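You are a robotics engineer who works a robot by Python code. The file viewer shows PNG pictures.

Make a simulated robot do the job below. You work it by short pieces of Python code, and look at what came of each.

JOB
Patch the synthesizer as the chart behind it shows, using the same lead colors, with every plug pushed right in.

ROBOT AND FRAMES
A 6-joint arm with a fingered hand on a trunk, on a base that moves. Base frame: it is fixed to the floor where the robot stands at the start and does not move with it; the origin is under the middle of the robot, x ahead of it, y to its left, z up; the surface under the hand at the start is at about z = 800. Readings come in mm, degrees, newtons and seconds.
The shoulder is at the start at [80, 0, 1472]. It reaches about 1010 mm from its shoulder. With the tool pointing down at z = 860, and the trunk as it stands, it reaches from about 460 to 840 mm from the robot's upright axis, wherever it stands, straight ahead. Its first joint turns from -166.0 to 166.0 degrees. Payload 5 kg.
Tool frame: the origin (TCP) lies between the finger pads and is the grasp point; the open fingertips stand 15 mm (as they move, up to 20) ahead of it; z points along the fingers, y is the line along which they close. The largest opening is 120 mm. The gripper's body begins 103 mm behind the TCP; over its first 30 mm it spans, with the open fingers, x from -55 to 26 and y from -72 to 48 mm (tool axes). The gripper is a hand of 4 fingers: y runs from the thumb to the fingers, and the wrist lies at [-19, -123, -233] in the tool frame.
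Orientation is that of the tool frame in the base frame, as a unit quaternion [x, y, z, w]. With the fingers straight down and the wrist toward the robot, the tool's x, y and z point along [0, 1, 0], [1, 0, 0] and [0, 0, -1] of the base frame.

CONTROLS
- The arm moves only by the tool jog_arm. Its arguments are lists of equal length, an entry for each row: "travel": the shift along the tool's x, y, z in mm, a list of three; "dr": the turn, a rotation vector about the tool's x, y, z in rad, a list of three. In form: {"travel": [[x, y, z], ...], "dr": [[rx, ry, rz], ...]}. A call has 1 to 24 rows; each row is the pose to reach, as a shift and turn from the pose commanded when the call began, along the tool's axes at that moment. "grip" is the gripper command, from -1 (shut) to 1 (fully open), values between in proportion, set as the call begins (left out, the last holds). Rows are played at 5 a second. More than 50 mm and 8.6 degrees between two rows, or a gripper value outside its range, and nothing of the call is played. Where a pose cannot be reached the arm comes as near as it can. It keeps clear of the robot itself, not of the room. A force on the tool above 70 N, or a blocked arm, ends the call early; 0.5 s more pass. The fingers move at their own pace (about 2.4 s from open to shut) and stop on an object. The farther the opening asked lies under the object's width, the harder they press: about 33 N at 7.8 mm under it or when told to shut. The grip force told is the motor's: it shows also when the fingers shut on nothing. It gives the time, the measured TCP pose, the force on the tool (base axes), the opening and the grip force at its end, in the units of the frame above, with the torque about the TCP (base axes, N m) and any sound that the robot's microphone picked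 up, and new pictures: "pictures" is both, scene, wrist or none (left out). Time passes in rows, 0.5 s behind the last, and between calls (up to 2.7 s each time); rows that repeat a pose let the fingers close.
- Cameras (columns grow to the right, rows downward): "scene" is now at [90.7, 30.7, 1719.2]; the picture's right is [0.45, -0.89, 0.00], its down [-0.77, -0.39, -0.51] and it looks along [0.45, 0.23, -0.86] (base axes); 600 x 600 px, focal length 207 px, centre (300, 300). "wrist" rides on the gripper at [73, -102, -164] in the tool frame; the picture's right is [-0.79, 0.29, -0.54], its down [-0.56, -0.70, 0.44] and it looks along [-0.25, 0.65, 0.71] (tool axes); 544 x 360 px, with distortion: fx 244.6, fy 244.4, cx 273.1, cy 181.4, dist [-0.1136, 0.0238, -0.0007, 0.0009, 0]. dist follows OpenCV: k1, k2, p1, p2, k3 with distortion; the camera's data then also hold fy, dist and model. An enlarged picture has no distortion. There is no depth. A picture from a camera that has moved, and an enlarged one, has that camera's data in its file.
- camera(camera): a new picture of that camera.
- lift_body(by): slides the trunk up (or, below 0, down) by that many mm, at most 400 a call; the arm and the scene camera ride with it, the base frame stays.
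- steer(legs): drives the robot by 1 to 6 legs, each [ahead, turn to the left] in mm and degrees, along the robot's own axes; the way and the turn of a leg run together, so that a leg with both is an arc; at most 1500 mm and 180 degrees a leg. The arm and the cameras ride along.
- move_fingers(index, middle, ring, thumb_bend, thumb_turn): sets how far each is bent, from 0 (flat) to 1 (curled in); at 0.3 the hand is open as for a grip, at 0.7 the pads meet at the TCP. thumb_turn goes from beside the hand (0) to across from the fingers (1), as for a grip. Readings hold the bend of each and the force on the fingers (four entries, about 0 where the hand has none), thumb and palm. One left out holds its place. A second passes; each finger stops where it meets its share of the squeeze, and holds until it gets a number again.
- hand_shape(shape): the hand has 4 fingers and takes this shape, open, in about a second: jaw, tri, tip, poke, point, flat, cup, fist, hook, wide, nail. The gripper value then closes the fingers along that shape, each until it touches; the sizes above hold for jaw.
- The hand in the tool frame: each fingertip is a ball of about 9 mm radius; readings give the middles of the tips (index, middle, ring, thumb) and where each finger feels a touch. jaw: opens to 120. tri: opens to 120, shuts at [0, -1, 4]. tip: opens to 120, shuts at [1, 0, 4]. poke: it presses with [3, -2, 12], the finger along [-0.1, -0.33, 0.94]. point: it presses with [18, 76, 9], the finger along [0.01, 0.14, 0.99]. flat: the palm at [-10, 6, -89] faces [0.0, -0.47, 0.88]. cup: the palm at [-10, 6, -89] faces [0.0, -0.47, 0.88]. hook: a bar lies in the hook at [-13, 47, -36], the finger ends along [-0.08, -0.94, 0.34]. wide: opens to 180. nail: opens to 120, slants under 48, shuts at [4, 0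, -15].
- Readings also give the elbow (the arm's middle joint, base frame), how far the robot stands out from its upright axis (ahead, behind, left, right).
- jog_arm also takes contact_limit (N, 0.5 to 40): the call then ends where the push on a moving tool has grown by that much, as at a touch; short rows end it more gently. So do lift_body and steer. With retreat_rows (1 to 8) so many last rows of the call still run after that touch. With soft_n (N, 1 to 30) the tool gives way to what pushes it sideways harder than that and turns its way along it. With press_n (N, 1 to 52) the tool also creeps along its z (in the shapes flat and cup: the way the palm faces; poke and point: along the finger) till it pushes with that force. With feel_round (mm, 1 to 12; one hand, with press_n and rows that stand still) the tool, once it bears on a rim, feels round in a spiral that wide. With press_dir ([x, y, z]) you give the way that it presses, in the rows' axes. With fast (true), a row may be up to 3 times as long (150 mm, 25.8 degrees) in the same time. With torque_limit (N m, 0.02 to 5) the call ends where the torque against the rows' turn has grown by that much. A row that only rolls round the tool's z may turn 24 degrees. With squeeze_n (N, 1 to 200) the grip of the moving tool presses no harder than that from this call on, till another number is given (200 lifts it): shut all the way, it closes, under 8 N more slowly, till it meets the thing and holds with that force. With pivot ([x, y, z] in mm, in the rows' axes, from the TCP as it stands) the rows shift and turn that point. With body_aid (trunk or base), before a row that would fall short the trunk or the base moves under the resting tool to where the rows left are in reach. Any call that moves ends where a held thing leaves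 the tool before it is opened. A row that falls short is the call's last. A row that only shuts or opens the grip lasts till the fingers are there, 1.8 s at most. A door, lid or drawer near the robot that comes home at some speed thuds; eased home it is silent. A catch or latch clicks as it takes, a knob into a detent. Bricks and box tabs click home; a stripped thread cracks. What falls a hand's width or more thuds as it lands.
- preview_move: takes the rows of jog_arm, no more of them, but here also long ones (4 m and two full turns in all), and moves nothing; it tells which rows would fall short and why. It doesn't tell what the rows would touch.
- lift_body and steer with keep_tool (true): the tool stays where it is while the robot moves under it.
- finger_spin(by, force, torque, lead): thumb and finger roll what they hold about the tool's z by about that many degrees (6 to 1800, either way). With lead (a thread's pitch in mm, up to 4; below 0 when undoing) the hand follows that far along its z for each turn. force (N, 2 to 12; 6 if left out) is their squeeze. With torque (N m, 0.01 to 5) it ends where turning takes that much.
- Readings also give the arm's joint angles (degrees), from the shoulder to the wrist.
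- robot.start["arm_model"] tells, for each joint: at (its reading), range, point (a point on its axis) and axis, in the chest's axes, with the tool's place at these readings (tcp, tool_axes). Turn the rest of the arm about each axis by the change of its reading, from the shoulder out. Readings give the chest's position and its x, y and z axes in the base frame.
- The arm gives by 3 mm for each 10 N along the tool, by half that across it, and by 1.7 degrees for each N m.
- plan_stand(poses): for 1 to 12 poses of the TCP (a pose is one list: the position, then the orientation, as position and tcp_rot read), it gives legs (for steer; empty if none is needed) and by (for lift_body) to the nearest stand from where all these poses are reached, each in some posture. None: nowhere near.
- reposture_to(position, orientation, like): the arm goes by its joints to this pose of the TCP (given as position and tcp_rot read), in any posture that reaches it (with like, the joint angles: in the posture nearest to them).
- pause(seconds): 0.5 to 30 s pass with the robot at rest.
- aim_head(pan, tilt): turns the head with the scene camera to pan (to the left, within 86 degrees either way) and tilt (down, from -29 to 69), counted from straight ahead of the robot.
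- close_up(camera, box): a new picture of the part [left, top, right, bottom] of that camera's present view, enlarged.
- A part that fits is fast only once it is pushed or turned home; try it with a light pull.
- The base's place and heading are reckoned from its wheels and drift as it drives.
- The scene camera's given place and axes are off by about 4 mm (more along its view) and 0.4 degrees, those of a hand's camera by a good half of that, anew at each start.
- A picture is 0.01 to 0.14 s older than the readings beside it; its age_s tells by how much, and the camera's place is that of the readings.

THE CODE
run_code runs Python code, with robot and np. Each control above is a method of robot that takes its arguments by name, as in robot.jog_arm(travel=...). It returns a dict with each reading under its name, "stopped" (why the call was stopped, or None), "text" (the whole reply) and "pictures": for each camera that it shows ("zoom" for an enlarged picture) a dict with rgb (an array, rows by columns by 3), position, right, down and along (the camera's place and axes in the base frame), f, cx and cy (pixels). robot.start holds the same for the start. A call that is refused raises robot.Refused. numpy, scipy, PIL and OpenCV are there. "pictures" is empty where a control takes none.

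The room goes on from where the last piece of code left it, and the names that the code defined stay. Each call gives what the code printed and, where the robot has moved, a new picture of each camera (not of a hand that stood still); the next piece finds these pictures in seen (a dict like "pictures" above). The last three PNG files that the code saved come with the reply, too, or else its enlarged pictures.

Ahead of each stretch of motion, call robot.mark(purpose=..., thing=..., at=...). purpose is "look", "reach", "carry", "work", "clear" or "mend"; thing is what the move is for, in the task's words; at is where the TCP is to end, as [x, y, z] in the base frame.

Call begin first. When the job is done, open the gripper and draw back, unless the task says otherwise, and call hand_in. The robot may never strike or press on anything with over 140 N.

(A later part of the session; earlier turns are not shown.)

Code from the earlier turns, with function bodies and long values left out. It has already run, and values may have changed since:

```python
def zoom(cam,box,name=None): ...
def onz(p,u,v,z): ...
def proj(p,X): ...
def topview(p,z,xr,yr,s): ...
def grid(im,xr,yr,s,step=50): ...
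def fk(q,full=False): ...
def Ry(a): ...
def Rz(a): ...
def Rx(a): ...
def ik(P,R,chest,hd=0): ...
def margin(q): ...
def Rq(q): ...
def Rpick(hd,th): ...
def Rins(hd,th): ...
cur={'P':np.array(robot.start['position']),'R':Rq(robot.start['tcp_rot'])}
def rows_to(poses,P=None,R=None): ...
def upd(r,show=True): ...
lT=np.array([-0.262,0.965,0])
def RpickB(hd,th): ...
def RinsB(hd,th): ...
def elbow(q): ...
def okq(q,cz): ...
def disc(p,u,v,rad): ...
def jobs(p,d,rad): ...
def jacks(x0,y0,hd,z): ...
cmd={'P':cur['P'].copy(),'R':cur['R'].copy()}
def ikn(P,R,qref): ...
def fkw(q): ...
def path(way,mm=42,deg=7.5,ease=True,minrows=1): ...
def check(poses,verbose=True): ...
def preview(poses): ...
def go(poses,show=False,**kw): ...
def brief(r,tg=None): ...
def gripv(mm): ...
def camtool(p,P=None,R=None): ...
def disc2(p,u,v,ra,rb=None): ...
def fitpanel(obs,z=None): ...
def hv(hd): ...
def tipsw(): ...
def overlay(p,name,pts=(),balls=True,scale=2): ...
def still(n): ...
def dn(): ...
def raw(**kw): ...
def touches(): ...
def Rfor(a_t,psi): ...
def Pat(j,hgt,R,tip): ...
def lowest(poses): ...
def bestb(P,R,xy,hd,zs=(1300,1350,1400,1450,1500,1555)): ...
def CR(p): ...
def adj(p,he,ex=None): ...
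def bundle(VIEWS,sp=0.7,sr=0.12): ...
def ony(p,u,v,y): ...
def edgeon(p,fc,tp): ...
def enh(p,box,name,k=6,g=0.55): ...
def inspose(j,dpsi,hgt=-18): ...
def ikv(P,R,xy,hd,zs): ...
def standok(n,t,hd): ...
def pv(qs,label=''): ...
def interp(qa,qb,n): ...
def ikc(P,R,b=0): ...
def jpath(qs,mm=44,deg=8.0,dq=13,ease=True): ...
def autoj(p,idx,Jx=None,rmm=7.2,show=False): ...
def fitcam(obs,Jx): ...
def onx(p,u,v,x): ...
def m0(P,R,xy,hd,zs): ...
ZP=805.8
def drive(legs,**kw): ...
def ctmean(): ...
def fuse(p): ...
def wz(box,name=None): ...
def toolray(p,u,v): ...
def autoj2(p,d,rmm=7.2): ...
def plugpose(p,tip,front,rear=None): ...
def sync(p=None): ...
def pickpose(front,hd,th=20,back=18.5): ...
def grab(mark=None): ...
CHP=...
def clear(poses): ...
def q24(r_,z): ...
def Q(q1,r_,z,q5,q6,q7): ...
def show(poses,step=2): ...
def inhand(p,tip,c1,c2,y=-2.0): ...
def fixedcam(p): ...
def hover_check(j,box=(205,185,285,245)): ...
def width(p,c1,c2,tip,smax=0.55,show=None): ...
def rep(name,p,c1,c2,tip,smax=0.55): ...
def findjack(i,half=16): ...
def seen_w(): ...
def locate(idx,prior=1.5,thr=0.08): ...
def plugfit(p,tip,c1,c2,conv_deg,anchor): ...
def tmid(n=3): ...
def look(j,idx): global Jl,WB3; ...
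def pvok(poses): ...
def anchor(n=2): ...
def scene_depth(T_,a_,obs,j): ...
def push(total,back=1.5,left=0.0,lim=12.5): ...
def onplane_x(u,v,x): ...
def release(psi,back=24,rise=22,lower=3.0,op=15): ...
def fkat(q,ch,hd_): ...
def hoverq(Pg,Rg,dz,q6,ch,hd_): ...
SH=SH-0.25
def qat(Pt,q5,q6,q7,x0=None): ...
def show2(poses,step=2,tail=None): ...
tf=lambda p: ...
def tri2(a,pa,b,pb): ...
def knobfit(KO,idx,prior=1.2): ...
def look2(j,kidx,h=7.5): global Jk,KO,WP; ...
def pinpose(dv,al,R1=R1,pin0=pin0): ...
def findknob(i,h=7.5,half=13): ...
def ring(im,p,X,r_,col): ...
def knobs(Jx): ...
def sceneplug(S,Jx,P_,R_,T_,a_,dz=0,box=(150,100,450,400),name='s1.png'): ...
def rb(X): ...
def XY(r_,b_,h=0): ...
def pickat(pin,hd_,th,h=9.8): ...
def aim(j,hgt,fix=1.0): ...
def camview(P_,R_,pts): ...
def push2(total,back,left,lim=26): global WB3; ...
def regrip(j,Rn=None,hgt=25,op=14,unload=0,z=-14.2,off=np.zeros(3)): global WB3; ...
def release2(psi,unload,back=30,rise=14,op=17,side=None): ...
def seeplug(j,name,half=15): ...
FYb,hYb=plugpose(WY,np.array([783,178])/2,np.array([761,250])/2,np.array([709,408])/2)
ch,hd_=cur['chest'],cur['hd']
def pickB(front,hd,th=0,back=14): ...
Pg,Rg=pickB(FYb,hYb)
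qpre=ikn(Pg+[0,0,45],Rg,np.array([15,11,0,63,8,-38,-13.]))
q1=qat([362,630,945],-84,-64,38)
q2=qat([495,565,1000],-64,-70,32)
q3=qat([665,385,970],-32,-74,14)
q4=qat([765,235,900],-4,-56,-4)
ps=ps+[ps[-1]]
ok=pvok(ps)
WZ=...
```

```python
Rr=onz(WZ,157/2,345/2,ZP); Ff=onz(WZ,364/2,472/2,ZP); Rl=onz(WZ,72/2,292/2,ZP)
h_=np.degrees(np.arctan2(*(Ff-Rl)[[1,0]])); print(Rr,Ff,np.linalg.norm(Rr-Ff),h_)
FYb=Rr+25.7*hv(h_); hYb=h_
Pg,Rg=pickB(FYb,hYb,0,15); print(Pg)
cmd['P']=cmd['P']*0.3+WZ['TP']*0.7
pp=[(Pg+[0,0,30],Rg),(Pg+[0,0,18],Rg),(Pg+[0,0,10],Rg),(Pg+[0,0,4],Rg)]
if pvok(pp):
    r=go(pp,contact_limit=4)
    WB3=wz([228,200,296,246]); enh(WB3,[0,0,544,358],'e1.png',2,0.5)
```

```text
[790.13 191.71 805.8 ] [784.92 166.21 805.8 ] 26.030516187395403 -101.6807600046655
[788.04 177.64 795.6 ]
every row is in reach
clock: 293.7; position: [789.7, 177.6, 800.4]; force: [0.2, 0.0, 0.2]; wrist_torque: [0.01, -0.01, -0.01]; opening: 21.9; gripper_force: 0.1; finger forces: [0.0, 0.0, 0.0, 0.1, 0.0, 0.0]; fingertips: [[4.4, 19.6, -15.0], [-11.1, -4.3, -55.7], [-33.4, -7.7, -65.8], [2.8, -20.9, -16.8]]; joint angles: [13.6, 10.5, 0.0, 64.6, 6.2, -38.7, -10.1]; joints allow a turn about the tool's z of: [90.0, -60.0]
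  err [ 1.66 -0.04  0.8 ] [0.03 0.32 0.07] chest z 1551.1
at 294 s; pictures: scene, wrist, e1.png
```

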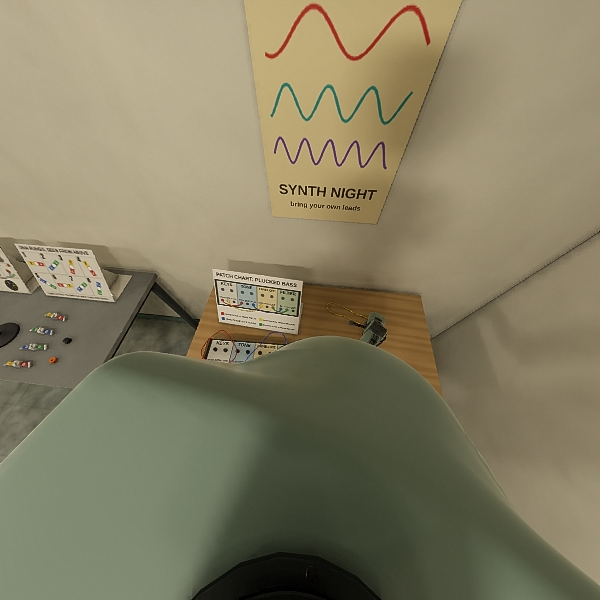

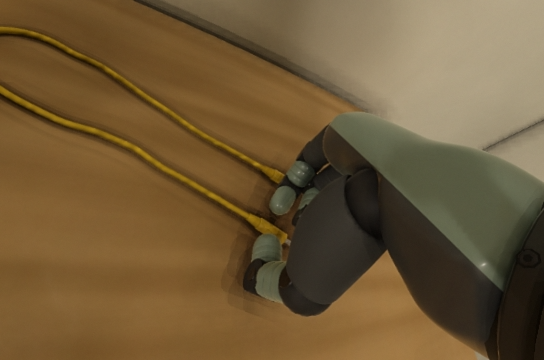

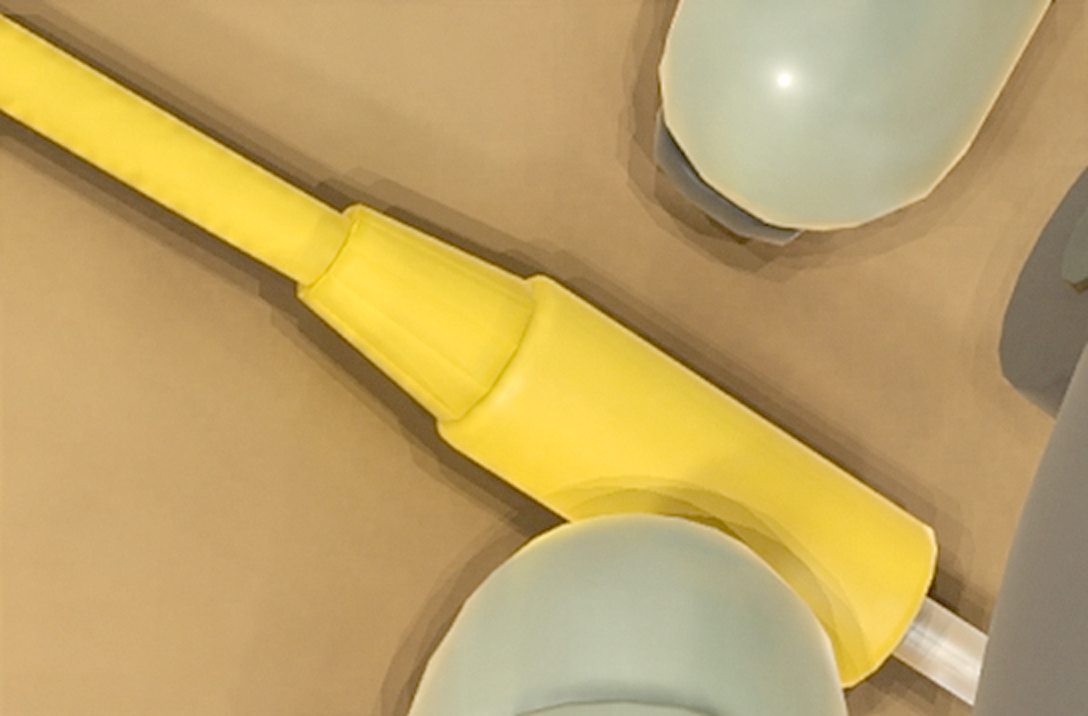

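```python
r=grab()
WB3=wz([228,200,296,246]); enh(WB3,[0,0,544,358],'e1.png',2,0.5)
P1=cmd['P'].copy(); R1=cmd['R'].copy(); zg=P1[2]; print(P1)
def Bat(xy,h,dz): 
    P_,R_=pickB(np.array([*xy,0.])+15*hv(h),h,0,15); P_[2]=zg+dz; return P_,R_
way=[(P1+[0,0,12],R1),Bat((735,160),-135,16),Bat((650,190),-172,16),Bat((578,224),-185,12)]
pd=path(way,mm=34,deg=7); check(pd); pvok(pd)
```

```text
clock: 295.1; position: [787.6, 177.2, 794.1]; force: [-0.2, -0.8, 1.2]; mean force: [0.07, -0.11, 0.04]; wrist_torque: [0.02, -0.04, -0.03]; opening: 21.9; gripper_force: 0.1; finger forces: [1.0, 0.1, 0.0, 0.0, 0.0, 0.0]; fingertips: [[4.4, 19.6, -15.0], [-11.1, -4.3, -55.7], [-33.4, -7.7, -65.8], [2.8, -20.9, -16.8]]; touch: [[9.2, 13.3, -6.0], -, -, -]; joint angles: [13.6, 11.0, 0.0, 62.8, 6.4, -37.3, -10.3]; joints allow a turn about the tool's z of: [80.0, -60.0]
touch [array([802.51, 183.54, 800.03]), None, None, None]
clock: 297.4; position: [788.7, 177.4, 793.9]; force: [-0.1, -0.1, 3.6]; mean force: [0.16, 0.64, 1.76]; wrist_torque: [-0.02, -0.04, -0.01]; opening: 5.6; gripper_force: 7.9; finger forces: [8.3, 0.0, 0.1, 0.0, 5.8, 0.1]; fingertips: [[5.1, 10.5, -15.8], [-11.6, -2.9, -67.6], [-33.8, -7.3, -76.0], [3.0, -12.4, -16.6]]; touch: [[4.8, 5.4, -9.7], -, -, [3.3, -5.3, -13.8]]; joint angles: [13.6, 10.9, 0.0, 62.7, 6.5, -37.2, -10.4]; joints allow a turn about the tool's z of: [80.0, -60.0]
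touch [array([795.  , 181.02, 803.57]), None, None, array([784.23, 181.71, 807.72])]
[788.7 177.4 793.9]
[789. 177. 806.] [ 13.  10.  66.   5. -40.  -8.] m 40 dq 3
[784. 175. 808.] [ 12.   9.  68.  -3. -40.   4.] m 38 dq 13
[773. 169. 809.] [ 11.   8.  70. -10. -42.  16.] m 36 dq 11
[759. 163. 810.] [ 10.   6.  72. -16. -44.  26.] m 34 dq 11
[743. 158. 810.] [ 10.   4.  74. -21. -46.  36.] m 32 dq 10
[729. 157. 810.] [  8.   3.  76. -26. -50.  46.] m 30 dq 10
[716. 159. 810.] [  6.   2.  77. -30. -54.  56.] m 29 dq 10
[702. 164. 810.] [  4.   1.  78. -34. -59.  64.] m 28 dq 9
[686. 171. 810.] [  2.   1.  79. -36. -64.  73.] m 27 dq 8
[669. 179. 810.] [ -0.  -0.  80. -37. -70.  81.] m 25 dq 8
[649. 188. 810.] [ -3.  -1.  81. -38. -75.  88.] m 24 dq 7
[619. 201. 809.] [ -5.  -4.  83. -38. -80.  95.] m 21 dq 7
[589. 216. 807.] [ -8.  -6.  85. -37. -85. 102.] m 17 dq 6
[574. 224. 806.] [-10.  -7.  86. -36. -87. 105.] m 15 dq 3
every row is in reach
at 297 s; pictures: scene, wrist, e1.png
```

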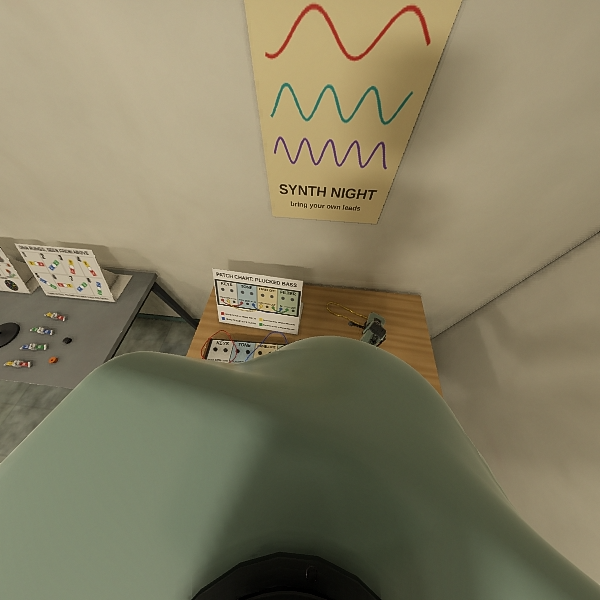

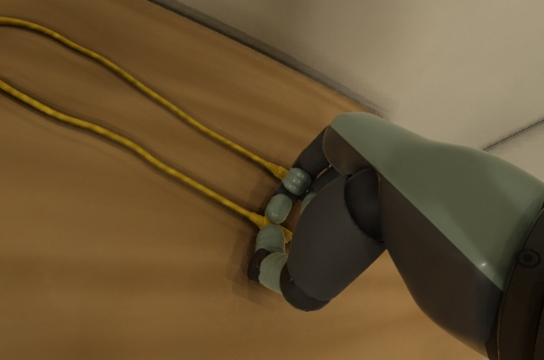

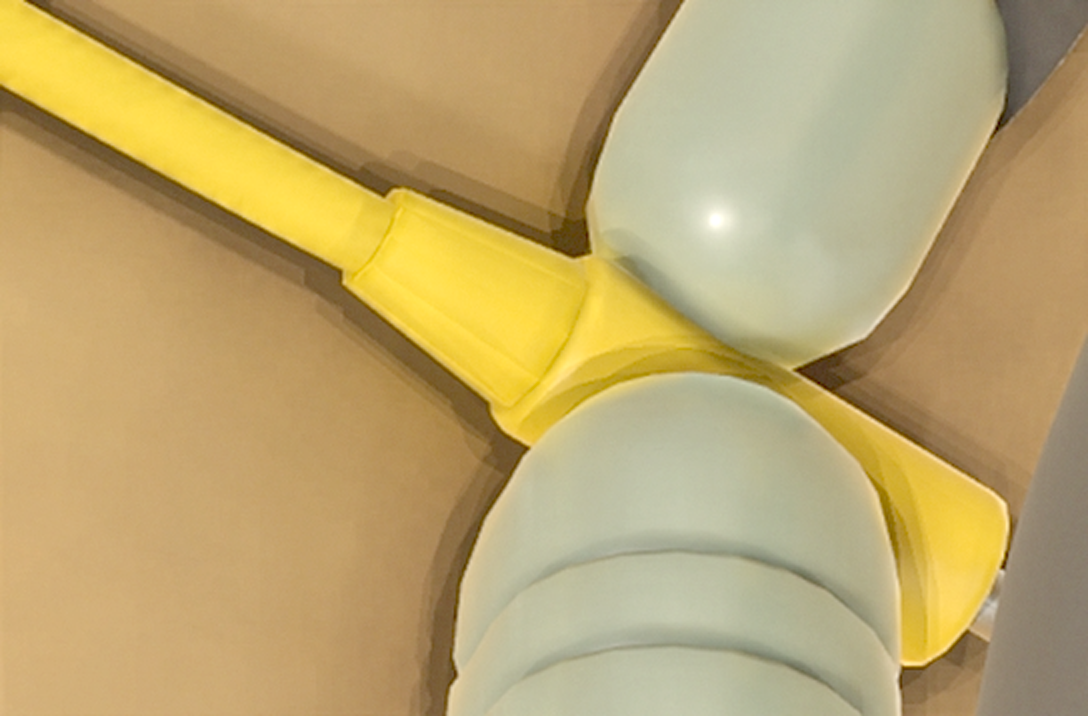

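```python
robot.mark(purpose='carry',thing='yellow plug, nearer and turned so it can be gripped for plugging',at=[float(v) for v in way[-1][0]-[0,0,12]])
pd=[(P1+[0,0,2],R1),(P1+[0,0,7],R1)]+pd
r=go(pd,grip=-1,squeeze_n=14)
WB3=wz([228,200,296,246]); enh(WB3,[0,0,544,358],'e1.png',2,0.5)
```

```text
clock: 301.0; position: [572.9, 223.7, 804.6]; force: [1.5, -0.1, -0.7]; wrist_torque: [-0.01, -0.02, 0.0]; opening: 2.4; gripper_force: 14.4; finger forces: [12.2, 0.1, 0.0, 0.1, 12.0, 0.1]; fingertips: [[5.4, 9.1, -14.6], [-11.1, -3.3, -68.8], [-32.5, -5.8, -78.9], [3.2, -11.6, -16.7]]; touch: [[2.8, 2.7, -10.4], -, -, [2.7, -6.5, -11.0]]; joint angles: [-10.2, -7.7, 0.0, 86.1, -36.4, -86.8, 105.4]; joints allow a turn about the tool's z of: [80.0, -30.0]
  err [-1.54  0.19 -1.3 ] [-0.01 -0.23 -0.04] chest z 1551.1
at 301 s; pictures: scene, wrist, e1.png
```

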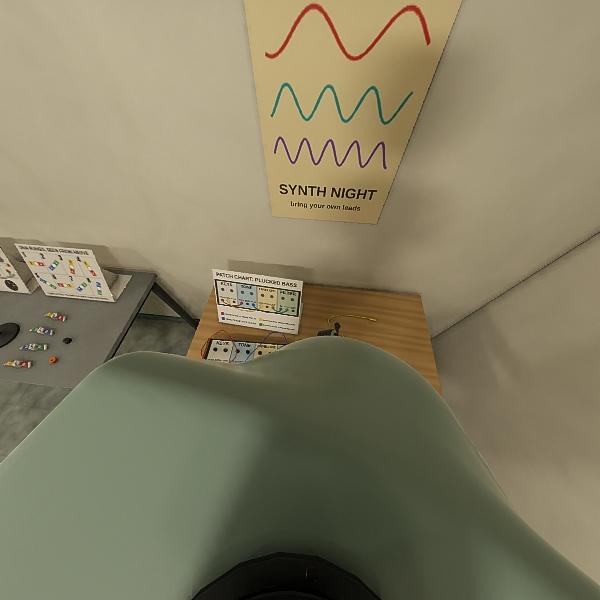

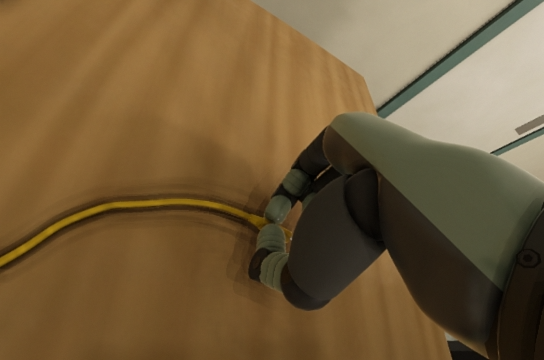

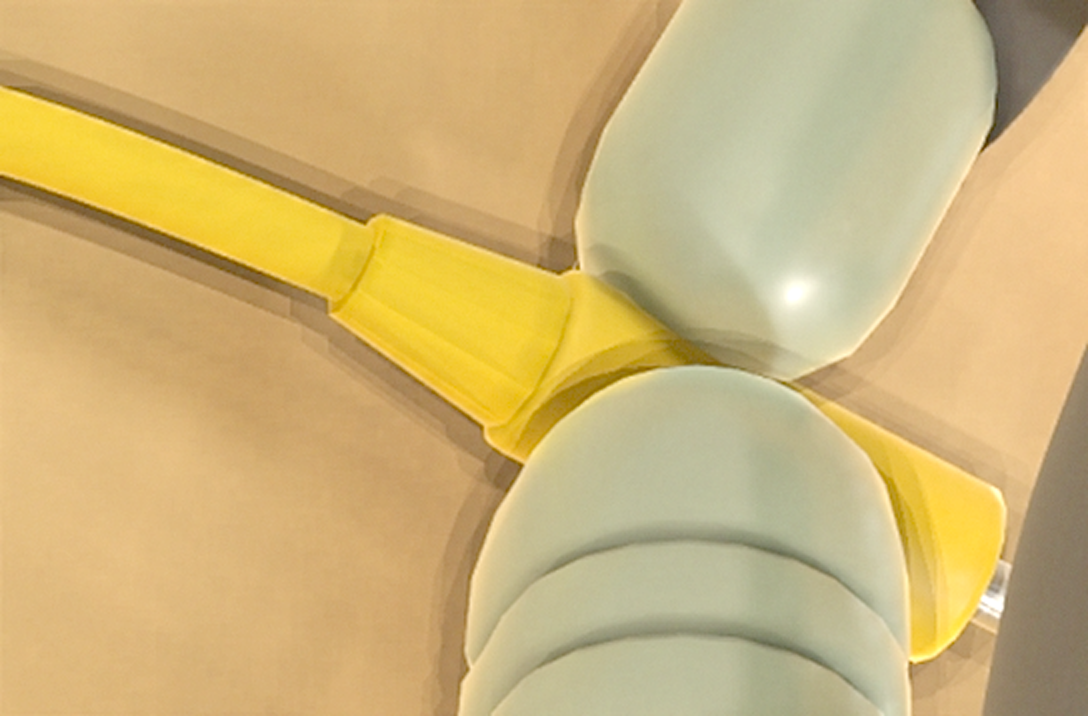

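```python
Wp=seen_w() if callable(seen_w) else seen['wrist']
pts=[(245,216),(215,207),(180,203),(140,205),(100,210),(60,226),(30,244),(2,262)]
X=np.array([onz(Wp,u,v,z) for (u,v),z in zip(pts,(812,810,807,804,803,803,803,803))]); print(np.round(X))
print(np.round(np.degrees(np.arctan2(*(X[:-1]-X[1:])[:,[1,0]].T))))
SZ=zoom('scene',[300,290,400,360]); enh(SZ,[0,0,600,600],'e2.png',1.5,0.7)
for pin in [(578,224),(560,232),(545,240)]:
  for h in (-145,-160,-175):
    F_=np.array([*pin,ZP])+15*hv(h); P_,R_=pickpose(F_,h,20); s=ik(P_,R_,ch,hd_); s2=ik(P_+[0,0,40],R_,ch,hd_)
    print(pin,h,[(np.round(q[[0,1,3,4,5,6]]).tolist(),round(okq(q,ch[2]))) for q in s[:1]+s2[:1]])
  P_,R_=Bat(pin,-185,0); print('B',okq(ik(P_,R_,ch,hd_)[0],ch[2]))
```

```text
[[602. 226. 812.]
 [625. 231. 810.]
 [648. 239. 807.]
 [670. 252. 804.]
 [688. 266. 803.]
 [700. 285. 803.]
 [706. 299. 803.]
 [711. 311. 803.]]
[-170. -160. -149. -142. -124. -113. -110.]
(578, 224) -145 [([12.0, 26.0, 36.0, 10.0, -102.0, -136.0], 11), ([12.0, 21.0, 52.0, 10.0, -113.0, -134.0], 2)]
(578, 224) -160 [([16.0, 25.0, 37.0, 16.0, -101.0, -127.0], 12), ([16.0, 20.0, 53.0, 17.0, -111.0, -124.0], 4)]
(578, 224) -175 [([21.0, 22.0, 42.0, 23.0, -99.0, -117.0], 16), ([21.0, 18.0, 56.0, 23.0, -109.0, -113.0], 6)]
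B 16.104675910010144
(560, 232) -145 [([11.0, 21.0, 44.0, 10.0, -105.0, -135.0], 10), ([11.0, 17.0, 58.0, 11.0, -115.0, -133.0], 0)]
(560, 232) -160 [([16.0, 20.0, 45.0, 17.0, -104.0, -126.0], 11), ([16.0, 17.0, 59.0, 17.0, -113.0, -123.0], 2)]
(560, 232) -175 [([21.0, 18.0, 49.0, 23.0, -102.0, -116.0], 13), ([21.0, 15.0, 61.0, 24.0, -110.0, -113.0], 5)]
B 12.829346535038932
(545, 240) -145 [([11.0, 18.0, 50.0, 10.0, -107.0, -134.0], 8), ([11.0, 14.0, 62.0, 11.0, -116.0, -132.0], -1)]
(545, 240) -160 [([16.0, 17.0, 51.0, 17.0, -106.0, -125.0], 9), ([16.0, 14.0, 63.0, 18.0, -114.0, -122.0], 1)]
(545, 240) -175 [([21.0, 15.0, 54.0, 23.0, -103.0, -116.0], 12), ([21.0, 12.0, 65.0, 24.0, -111.0, -112.0], 4)]
B 10.276517675688913
at 301 s; pictures: e2.png
```

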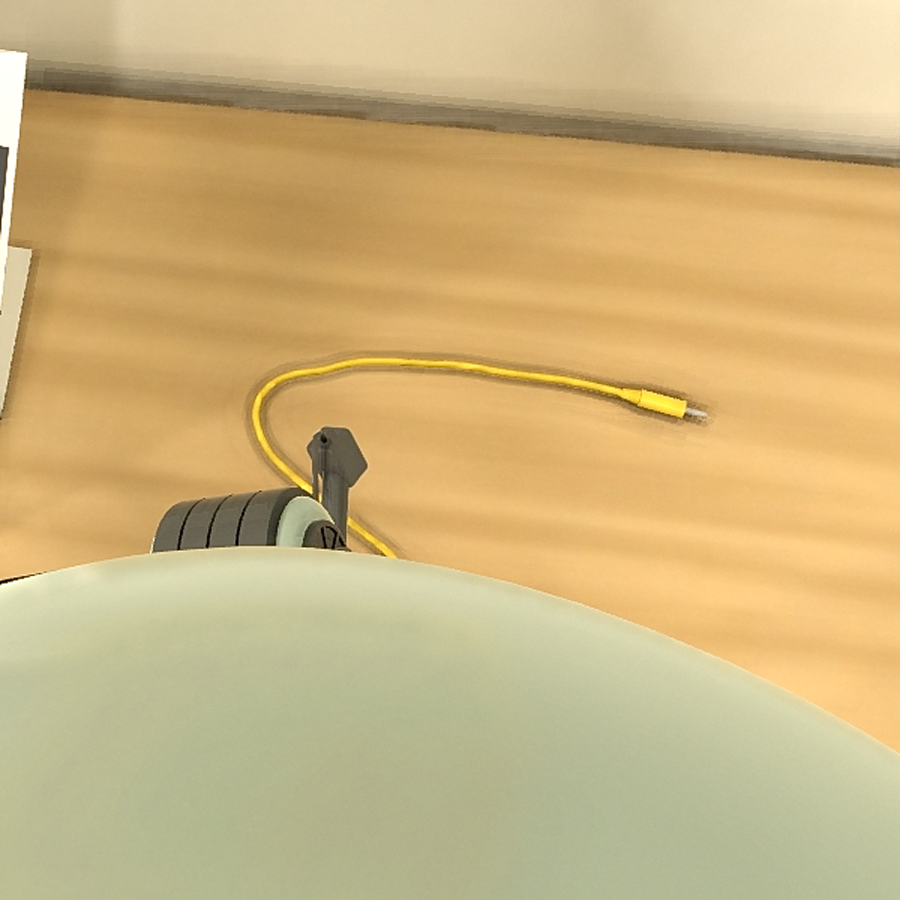

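```python
P1=cmd['P'].copy(); R1=cmd['R'].copy()
r=go([(P1-[0,0,k],R1) for k in (4,7.5,9.5)],contact_limit=3)
robot.mark(purpose='clear',thing='yellow plug laid on the table',at=[float(v) for v in cmd['P']+[0,0,25]])
P1=cmd['P'].copy()
r=go([(P1,R1)]*3+[(P1+[0,0,k],R1) for k in (5,15,28)],grip=gripv(21))
WZ=wz([215,195,305,255]); enh(WZ,[0,0,544,362],'e1.png',2,0.5)
```

```text
clock: 301.9; position: [574.9, 223.9, 795.2]; force: [-0.1, -0.8, -0.8]; wrist_torque: [0.02, 0.01, 0.0]; opening: 2.4; gripper_force: 13.5; finger forces: [12.4, 0.0, 0.1, 0.0, 11.7, 0.0]; fingertips: [[5.4, 9.1, -14.6], [-11.1, -3.3, -68.8], [-33.6, -5.5, -78.0], [3.3, -13.6, -17.0]]; touch: [[3.1, 2.7, -11.6], -, -, [3.6, -5.7, -11.8]]; joint angles: [-9.9, -7.0, 0.0, 83.9, -36.2, -85.4, 106.0]; joints allow a turn about the tool's z of: [80.0, -30.0]
  err [ 0.46  0.39 -1.2 ] [ 0.22 -0.12  0.07] chest z 1551.1
clock: 304.6; position: [573.2, 223.7, 823.8]; force: [0.9, 0.9, 0.4]; wrist_torque: [0.0, -0.02, -0.01]; opening: 22.1; gripper_force: 0.1; finger forces: [0.0, 0.0, 0.1, 0.0, 0.0, 0.0]; fingertips: [[3.1, 19.5, -13.9], [-10.2, -4.3, -55.4], [-33.3, -8.7, -65.4], [2.7, -20.0, -17.2]]; joint angles: [-10.0, -8.3, 0.0, 90.1, -36.1, -89.4, 103.3]; joints allow a turn about the tool's z of: [80.0, -30.0]
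  err [-1.24  0.19 -0.6 ] [ 0.34 -0.13  0.07] chest z 1551.0
at 305 s; pictures: scene, wrist, e1.png
```

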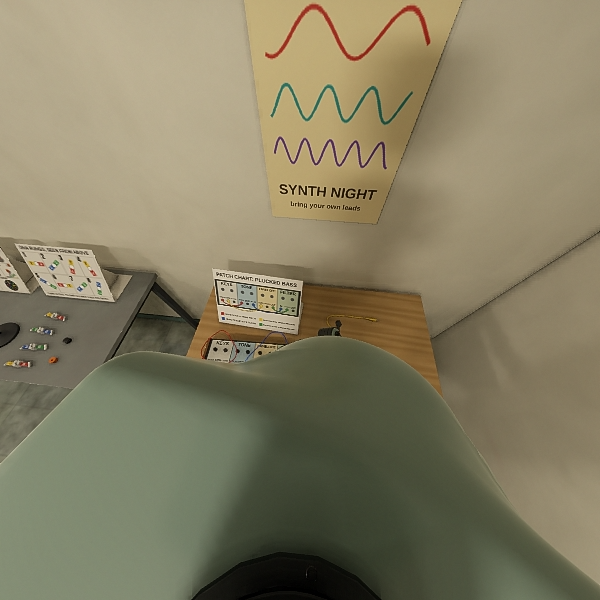

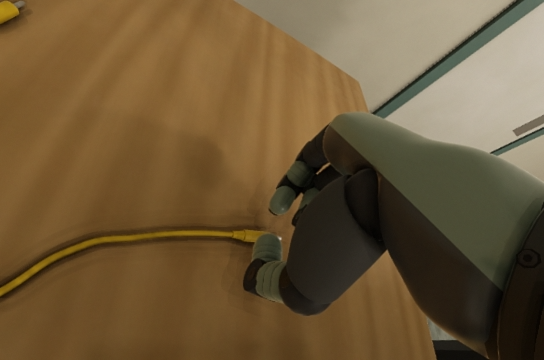

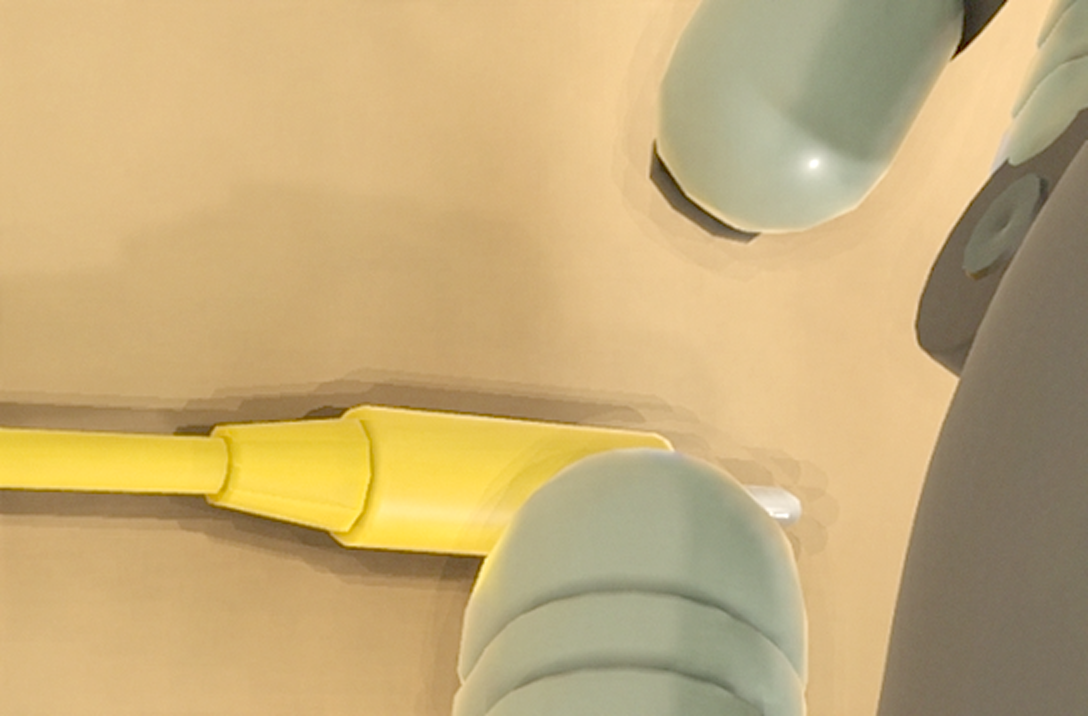

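```python
Tt=onz(WZ,803/2,506/2,ZP); Rr=onz(WZ,350/2,477/2,ZP); Rl=onz(WZ,213/2,465/2,ZP)
hYb=np.degrees(np.arctan2(*(Tt-Rl)[[1,0]])); FYb=Rr+25.7*hv(hYb); print(Tt,Rr,np.linalg.norm(Tt-Rr),hYb,FYb)
Pg,Rg=pickpose(FYb,hYb,20); qg=ik(Pg,Rg,ch,hd_)[0]; qpre=ik(Pg+[0,0,32],Rg,ch,hd_)[0]; print(Pg,qg,qpre)
q0=cur['q']
qa=qat([590,222,850],-27,-80,62); qb=qat([600,215,865],-10,-72,0); qc=qat([585,212,855],8,-88,-70)
ps=jpath([qa,qb,qc,qpre],mm=40,deg=8.2,dq=14); ps=ps+[ps[-1]]; show2(ps,2); clear(ps); lowest(ps); pvok(ps); print(len(ps))
```

```text
[550.49 212.09 805.8 ] [587.38 227.29 805.8 ] 39.899496410707194 -157.85676836624572 [563.57 217.61 805.8 ]
[578.64 224.6  795.32] [  15.79   25.32    0.     36.99   15.24 -100.94 -128.2 ] [  15.79   21.08    0.     50.2    15.9  -109.59 -125.71]
0 [577. 224. 827.] [ -9.  -9.  92. -35. -88.  98.] m 14 plug hd 1 dip 16 g [0.02 0.03 1.  ] W [ 565.  341. 1064.]
2 [586. 223. 842.] [ -4. -10.  97. -31. -83.  77.] m 11 plug hd 17 dip 18 g [0.06 0.11 0.99] W [ 558.  315. 1088.]
4 [591. 222. 851.] [ -0. -11. 100. -26. -79.  57.] m 11 plug hd 34 dip 20 g [0.1  0.17 0.98] W [ 556.  295. 1103.]
6 [597. 221. 858.] [  3. -11. 102. -21. -76.  38.] m 11 plug hd 51 dip 21 g [0.12 0.21 0.97] W [ 556.  279. 1112.]
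8 [601. 218. 863.] [  6. -11. 103. -15. -73.  19.] m 11 plug hd 67 dip 22 g [0.14 0.24 0.96] W [ 555.  264. 1119.]
10 [600. 215. 865.] [  8. -10. 103. -10. -72.  -1.] m 11 plug hd 84 dip 24 g [0.17 0.27 0.95] W [ 553.  252. 1122.]
12 [593. 213. 862.] [ 10. -10. 103.  -5. -74. -19.] m 12 plug hd 101 dip 24 g [0.18 0.34 0.92] W [ 556.  240. 1123.]
14 [586. 213. 859.] [ 12.  -8. 101.   0. -78. -37.] m 15 plug hd 118 dip 21 g [0.15 0.41 0.9 ] W [ 565.  228. 1122.]
16 [583. 213. 857.] [ 13.  -6.  99.   4. -83. -53.] m 18 plug hd 134 dip 18 g [0.09 0.46 0.88] W [ 578.  216. 1121.]
18 [585. 212. 855.] [ 14.  -3.  96.   8. -88. -69.] m 21 plug hd 149 dip 14 g [0.03 0.47 0.88] W [ 594.  205. 1119.]
20 [589. 211. 846.] [ 15.   1.  90.  10. -93. -84.] m 22 plug hd 164 dip 9 g [-0.06  0.45  0.89] W [ 618.  192. 1108.]
22 [589. 212. 831.] [ 15.   6.  79.  13. -98. -98.] m 17 plug hd 177 dip 3 g [-0.17  0.38  0.91] W [ 649.  177. 1086.]
24 [586. 216. 821.] [  16.   13.   67.   14. -103. -111.] m 12 plug hd -171 dip -2 g [-0.28  0.24  0.93] W [ 681.  163. 1062.]
26 [580. 223. 824.] [  16.   19.   54.   16. -108. -123.] m 7 plug hd -159 dip -5 g [-0.34  0.05  0.94] W [ 709.  150. 1043.]
28 [579. 225. 827.] [  16.   21.   50.   16. -110. -126.] m 5 plug hd -156 dip -5 g [-0.34  0.    0.94] W [ 716.  148. 1039.]
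clearance chart 201 synth 137 table 16
cam [655. 319. 993.]; camc [672. 319. 979.]; wrist [ 715.  147. 1040.]; knuck [583. 285. 911.]; thenar [606. 281. 919.]; ring [633. 245. 836.]; 
would fall short: row 24 (row 24: joint 6 at its end (1 is at the shoulder); short by 3.0 mm and 99.0 degrees; another posture of the arm reaches the last pose; with body_aid the robot looks for a place from which the rows are in reach)
29
at 305 s; pictures: scene, wrist
```

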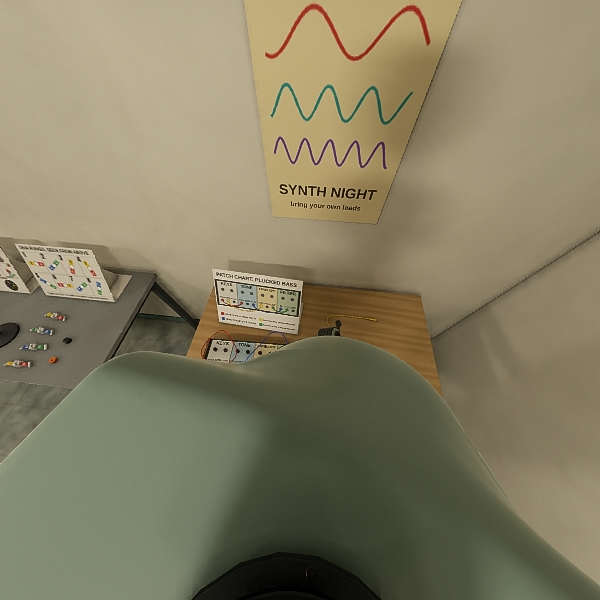

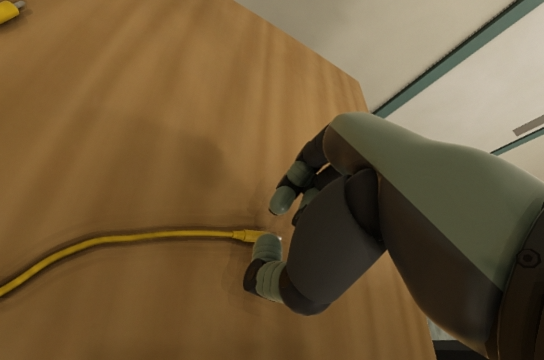

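```python
qc=qat([588,214,862],8,-88,-70); qd=qat([581,221,843],14,-106,-112)
ps=jpath([qa,qb,qc,qd,qpre],mm=40,deg=8.2,dq=14); ps=ps+[ps[-1]]; print([int(p[0][2]) for p in ps]); clear(ps)
robot.mark(purpose='reach',thing='yellow lead, first plug',at=[float(v) for v in Pg])
if pvok(ps[:19]):
    r=go(ps[:19])
    if pvok(ps[19:]):
        r=go(ps[19:])
        WZ=wz([215,195,305,255]); enh(WZ,[0,0,544,362],'e1.png',2,0.5); print(WZ['TP'],cmd['P'],proj(WZ,FYb)*2)
```

```text
[827, 834, 842, 848, 851, 854, 858, 861, 863, 864, 864, 864, 863, 862, 861, 861, 861, 861, 862, 860, 857, 854, 850, 847, 842, 835, 828, 827, 827]
clearance chart 202 synth 133 table 22
every row is in reach
clock: 309.2; position: [587.6, 215.7, 860.4]; force: [-0.2, -0.4, -0.4]; wrist_torque: [0.01, 0.03, 0.01]; opening: 22.1; gripper_force: 0.0; finger forces: [0.0, 0.0, 0.0, 0.1, 0.0, 0.0]; fingertips: [[3.1, 19.5, -13.9], [-10.2, -4.3, -55.4], [-33.3, -8.7, -65.4], [2.7, -20.0, -17.2]]; joint angles: [13.6, -3.6, 0.0, 96.9, 8.3, -87.6, -70.5]; joints allow a turn about the tool's z of: [170.0, -70.0]
  err [-0.48  1.73 -1.61] [ 0.18 -0.12 -0.04] chest z 1551.1
every row is in reach
clock: 311.4; position: [577.5, 224.6, 825.5]; force: [-0.4, -0.7, 1.2]; wrist_torque: [0.03, 0.02, 0.02]; opening: 22.1; gripper_force: 0.0; finger forces: [0.1, 0.0, 0.0, 0.0, 0.0, 0.1]; fingertips: [[3.1, 19.5, -13.9], [-10.2, -4.3, -55.4], [-33.3, -8.7, -65.4], [2.7, -20.0, -17.2]]; joint angles: [15.7, 20.6, 0.0, 50.5, 16.1, -109.2, -125.8]; joints allow a turn about the tool's z of: [280.0, -50.0]
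  err [-1.25  0.06 -1.66] [ 0.11 -0.26  0.09] chest z 1551.1
[577.81 225.65 825.05] [578.75 224.54 827.16] [374.23 509.77]
at 311 s; pictures: scene, wrist, e1.png
```

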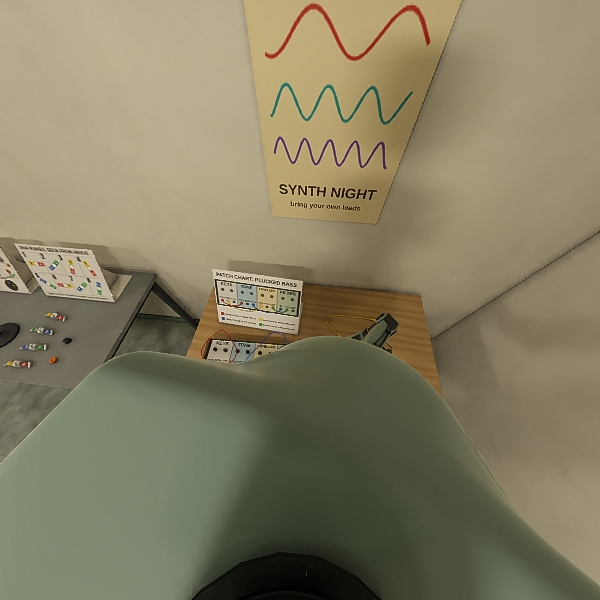

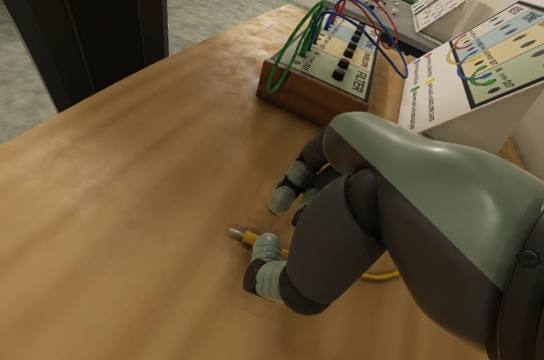

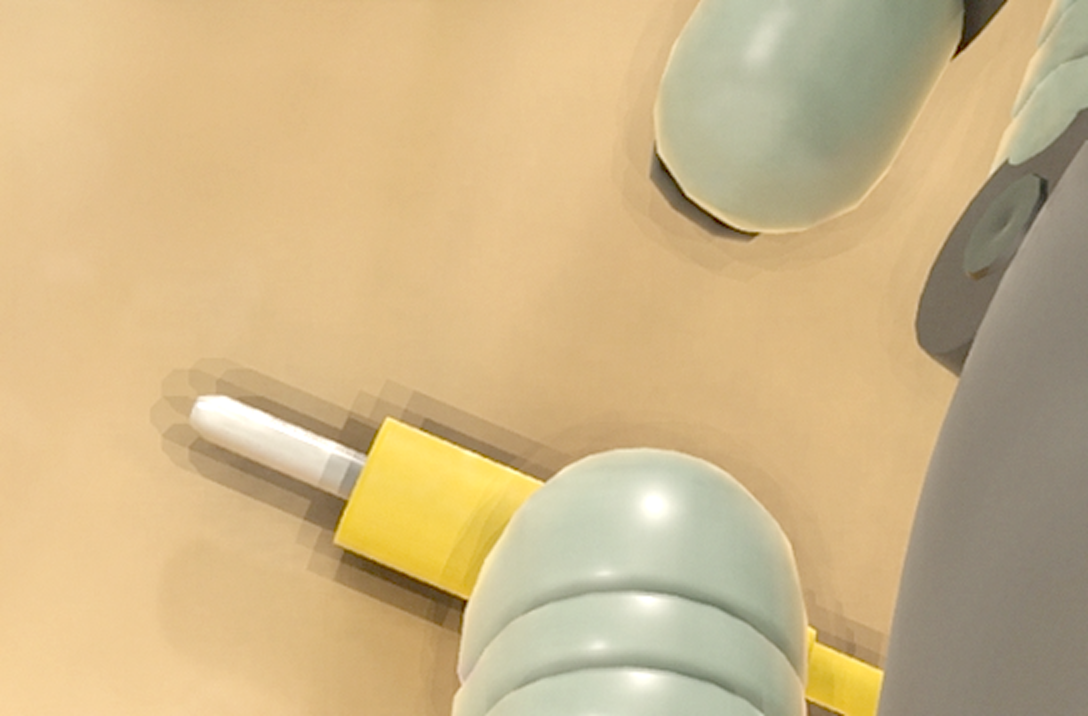

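```python
WS=wz([240,0,420,120]); enh(WS,[0,0,544,362],'e2.png',2,0.6)
FYb,hYb=plugpose(WZ,np.array([191,410])/2,np.array([361,480])/2,np.array([808,665])/2)
Pg,Rg=pickpose(FYb,hYb,20); print(Pg)
cmd['P']=cmd['P']*0.4+WZ['TP']*0.6
pp=[(Pg+[0,0,19],Rg),(Pg+[0,0,10],Rg),(Pg+[0,0,4],Rg)]
if pvok(pp):
    r=go(pp,contact_limit=4)
    WB3=wz([228,200,296,246]); enh(WB3,[0,0,544,358],'e1.png',2,0.5)
```

```text
tip [548.49 213.46 805.8 ] front [561.23 218.62 805.8 ] len 13.75254948437974 36.14073159801957 hd -158.04475859266813
[576.32 225.56 795.32]
every row is in reach
clock: 312.9; position: [575.1, 225.4, 798.2]; force: [-0.5, -0.2, 0.0]; wrist_torque: [0.03, 0.02, 0.01]; opening: 22.1; gripper_force: 0.0; finger forces: [0.0, 0.1, 0.0, 0.1, 0.0, 0.1]; fingertips: [[3.1, 19.5, -13.9], [-10.2, -4.3, -55.4], [-33.3, -8.7, -65.4], [2.7, -20.0, -17.2]]; joint angles: [15.7, 23.3, 0.0, 41.1, 15.5, -102.7, -127.7]; joints allow a turn about the tool's z of: [260.0, -20.0]
  err [-1.22 -0.16 -1.12] [ 0.09 -0.27  0.17] chest z 1552.5
at 313 s; pictures: scene, wrist, e2.png, e1.png
```

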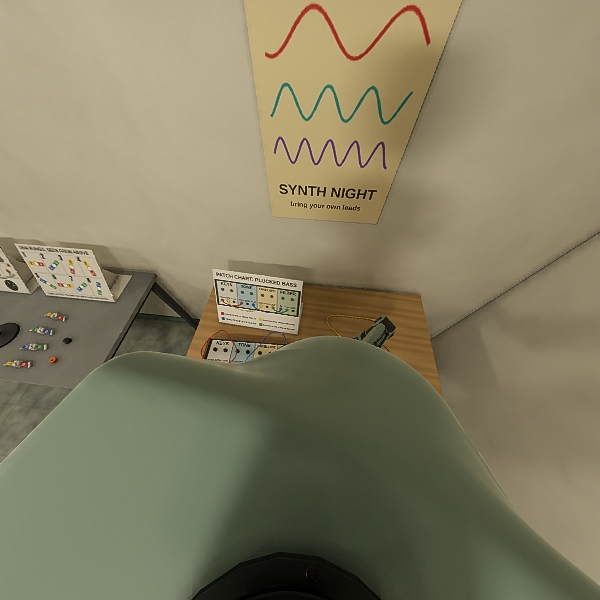

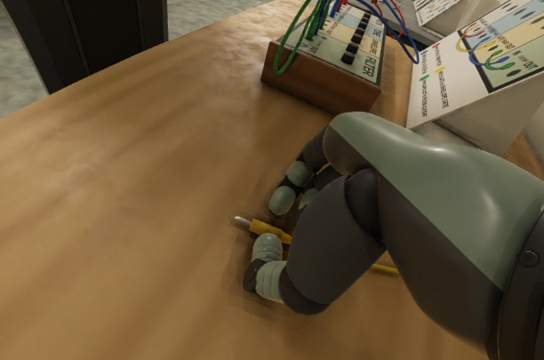

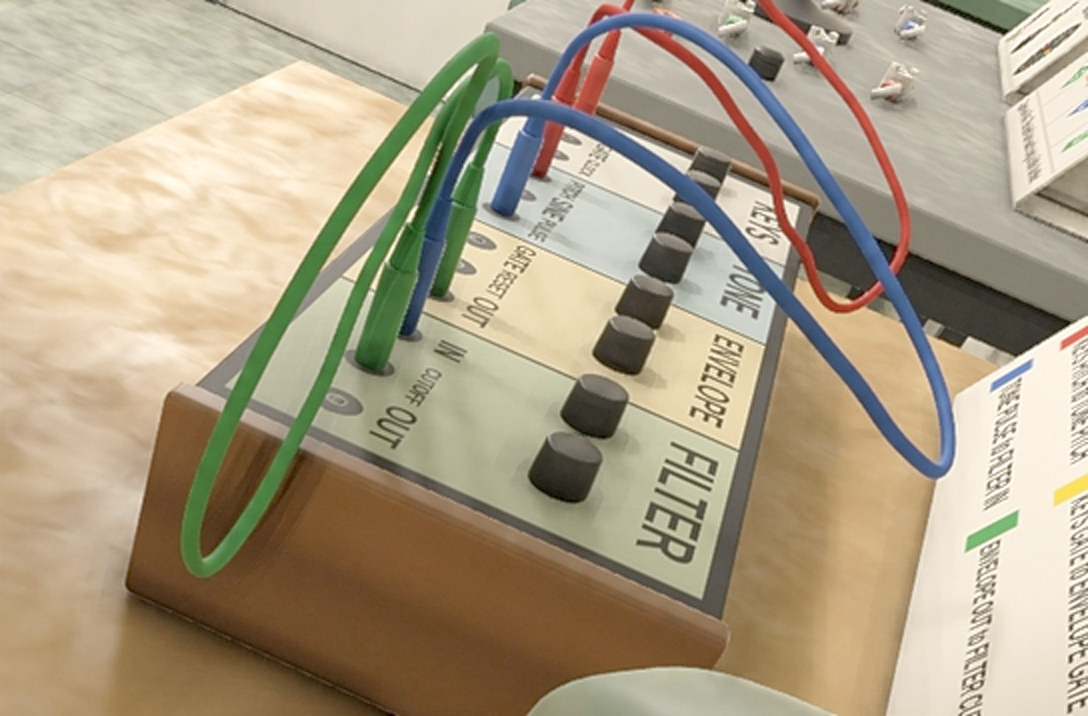

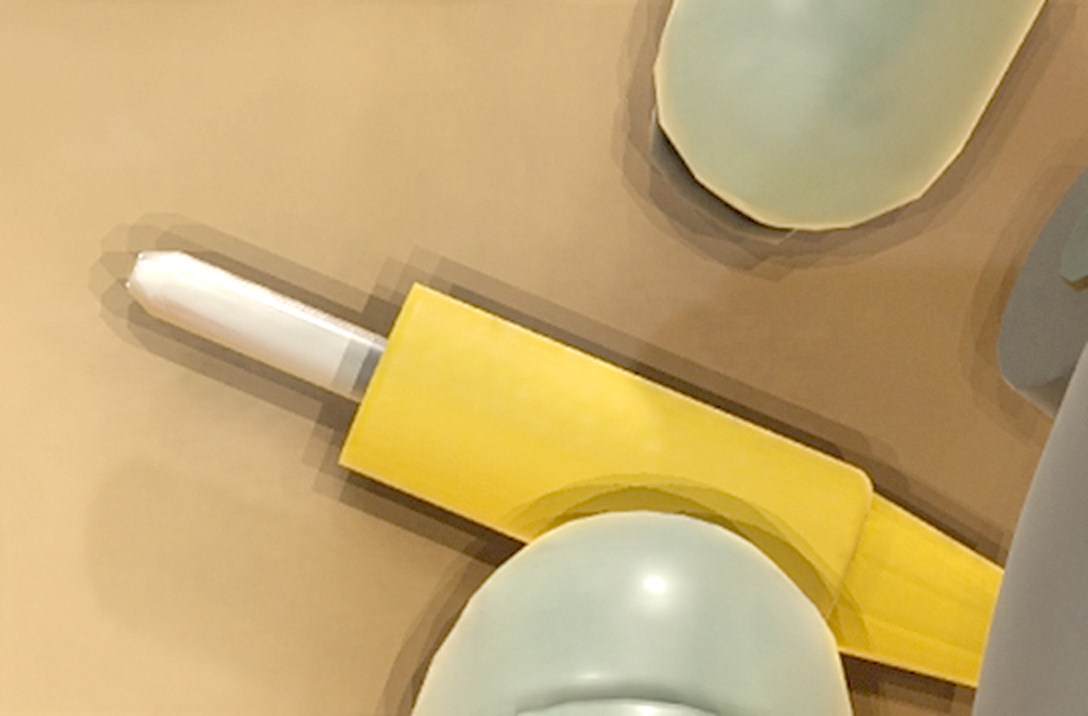

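```python
PSI=SH+10; a_t=np.array([np.cos(np.radians(18)),0,np.sin(np.radians(18))]); tip_t=np.array([32.5,-1.5,1.0])
Ri=Rfor(a_t,PSI); los=hv(PSI+33); lft=hv(PSI+123)
Ph=Pat(6,20,Ri,tip_t); qh=ikn(Ph,Ri,np.array([-90,0,0,60,-87,-61,39.])); qh2=ikn(Ph+[6,-4,35],Ri,qh); print(Ph,qh,qh2)
q1=qat([572,238,835],13,-104,-112)
q2=qat([565,330,905],-2,-100,-70)
q3=qat([520,440,965],-38,-90,-20)
q4=qat([440,555,985],-70,-70,12)
for q in (q1,q2,q3,q4): print(np.round(q),okq(q,1552))
pc=jpath([q1,q2,q3,q4,qh2,qh],mm=36,deg=6.5); show2(pc,2); clear(pc[3:])
print('chart right edge',CHP[np.argsort(CHP@lT)[:3]],CHP[CHP[:,2]>1020][np.argsort(CHP[CHP[:,2]>1020]@lT)[:1]])
for F,h in [((725,270),-45),((700,295),-45),((680,315),-45),((700,295),-35),((700,295),-52)]:
    P_,R_=pickpose(np.array([*F,ZP]),h,20); s=ik(P_,R_,ch,hd_); print(F,h,np.round(s[0]),end=' '); clear([(P_,R_),(P_+[0,0,40],R_)])
```

```text
[394.71 612.17 905.14] [ -92.    -33.85    0.     95.12 -121.71  -24.45   50.73] [ -87.64  -36.92    0.    102.99 -118.05  -18.67   44.72]
[  12.    5.    0.   80.   13. -104. -112.] 11.0
[ -15.   -6.    0.  106.   -2. -100.  -70.] 15.0
[-62. -18.   0. 119. -38. -90. -20.] 9.63257344326597
[-108.  -32.    0.  115.  -70.  -70.   12.] 29.177374706380885
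0 [578. 225. 799.] [  16.   21.   47.   15. -103. -127.] m 12 plug hd -158 dip -0 g [-0.31  0.04  0.95] W [ 705.  152. 1019.]
2 [575. 232. 819.] [  13.    9.   71.   14. -104. -118.] m 11 plug hd -163 dip 4 g [-0.23  0.22  0.95] W [ 667.  184. 1062.]
4 [572. 252. 854.] [   8.    2.   88.   11. -104. -104.] m 11 plug hd -169 dip 6 g [-0.18  0.39  0.9 ] W [ 639.  235. 1109.]
6 [574. 292. 886.] [  -3.   -2.   99.    5. -102.  -86.] m 13 plug hd -175 dip 10 g [-0.1   0.54  0.84] W [ 621.  311. 1145.]
8 [560. 339. 909.] [-18.  -7. 107.  -4. -99. -66.] m 16 plug hd -180 dip 16 g [0.04 0.65 0.76] W [ 580.  393. 1167.]
10 [545. 376. 930.] [-32. -11. 113. -15. -97. -49.] m 12 plug hd 179 dip 26 g [0.24 0.68 0.69] W [ 525.  459. 1180.]
12 [535. 408. 950.] [-47. -14. 117. -26. -94. -34.] m 9 plug hd 180 dip 39 g [0.45 0.62 0.64] W [ 463.  505. 1185.]
14 [521. 438. 965.] [-61. -18. 119. -37. -90. -21.] m 10 plug hd -177 dip 51 g [0.62 0.5  0.6 ] W [ 396.  530. 1178.]
16 [499. 469. 968.] [-76. -22. 118. -46. -86. -11.] m 12 plug hd -168 dip 60 g [0.73 0.4  0.55] W [ 330.  533. 1160.]
18 [475. 497. 969.] [-89. -25. 117. -53. -82.  -4.] m 17 plug hd -158 dip 67 g [0.8  0.31 0.51] W [ 277.  520. 1142.]
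20 [454. 523. 972.] [-100.  -28.  116.  -59.  -78.    2.] m 23 plug hd -149 dip 73 g [0.85 0.22 0.47] W [ 241.  496. 1125.]
22 [440. 549. 981.] [-107.  -31.  115.  -67.  -72.   10.] m 29 plug hd -148 dip 81 g [0.9  0.1  0.42] W [ 223.  469. 1109.]
24 [ 444.  578. 1001.] [-106.  -33.  113.  -79.  -61.   19.] m 28 plug hd 128 dip 86 g [ 0.94 -0.05  0.35] W [ 231.  452. 1094.]
26 [ 437.  608. 1013.] [-99. -35. 111. -93. -44.  26.] m 25 plug hd 81 dip 83 g [ 0.96 -0.12  0.27] W [ 247.  437. 1079.]
28 [416. 621. 988.] [ -91.  -36.  108. -108.  -26.   36.] m 19 plug hd 70 dip 85 g [ 0.97 -0.06  0.25] W [ 263.  417. 1057.]
30 [398. 608. 922.] [ -89.  -36.   99. -120.  -21.   48.] m 17 plug hd -120 dip 90 g [0.95 0.   0.31] W [ 265.  399. 1014.]
31 [395. 612. 905.] [ -92.  -34.   95. -122.  -24.   51.] m 19 plug hd -50 dip 90 g [0.95 0.   0.31] W [261. 403. 996.]
clearance chart 115 synth 16 table 31
chart right edge [[ 835.29  552.49 1024.04]
 [ 823.93  550.01 1012.3 ]
 [ 812.57  547.53 1000.56]] [[ 835.29  552.49 1024.04]]
(725, 270) -45 [-19.  25.   0.  38. -33. -89. 164.] clearance chart 55 synth 121 table -7
(700, 295) -45 [-22.  21.   0.  45. -31. -93. 165.] clearance chart 45 synth 88 table -7
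(680, 315) -45 [-25.  18.   0.  49. -30. -96. 167.] clearance chart 45 synth 62 table -7
(700, 295) -35 [-23.  15.   0.  54. -35. -91. 157.] clearance chart 61 synth 85 table -7
(700, 295) -52 [-21.  25.   0.  37. -28. -93. 172.] clearance chart 38 synth 91 table -7
at 313 s; pictures: none, as the robot has not moved
```

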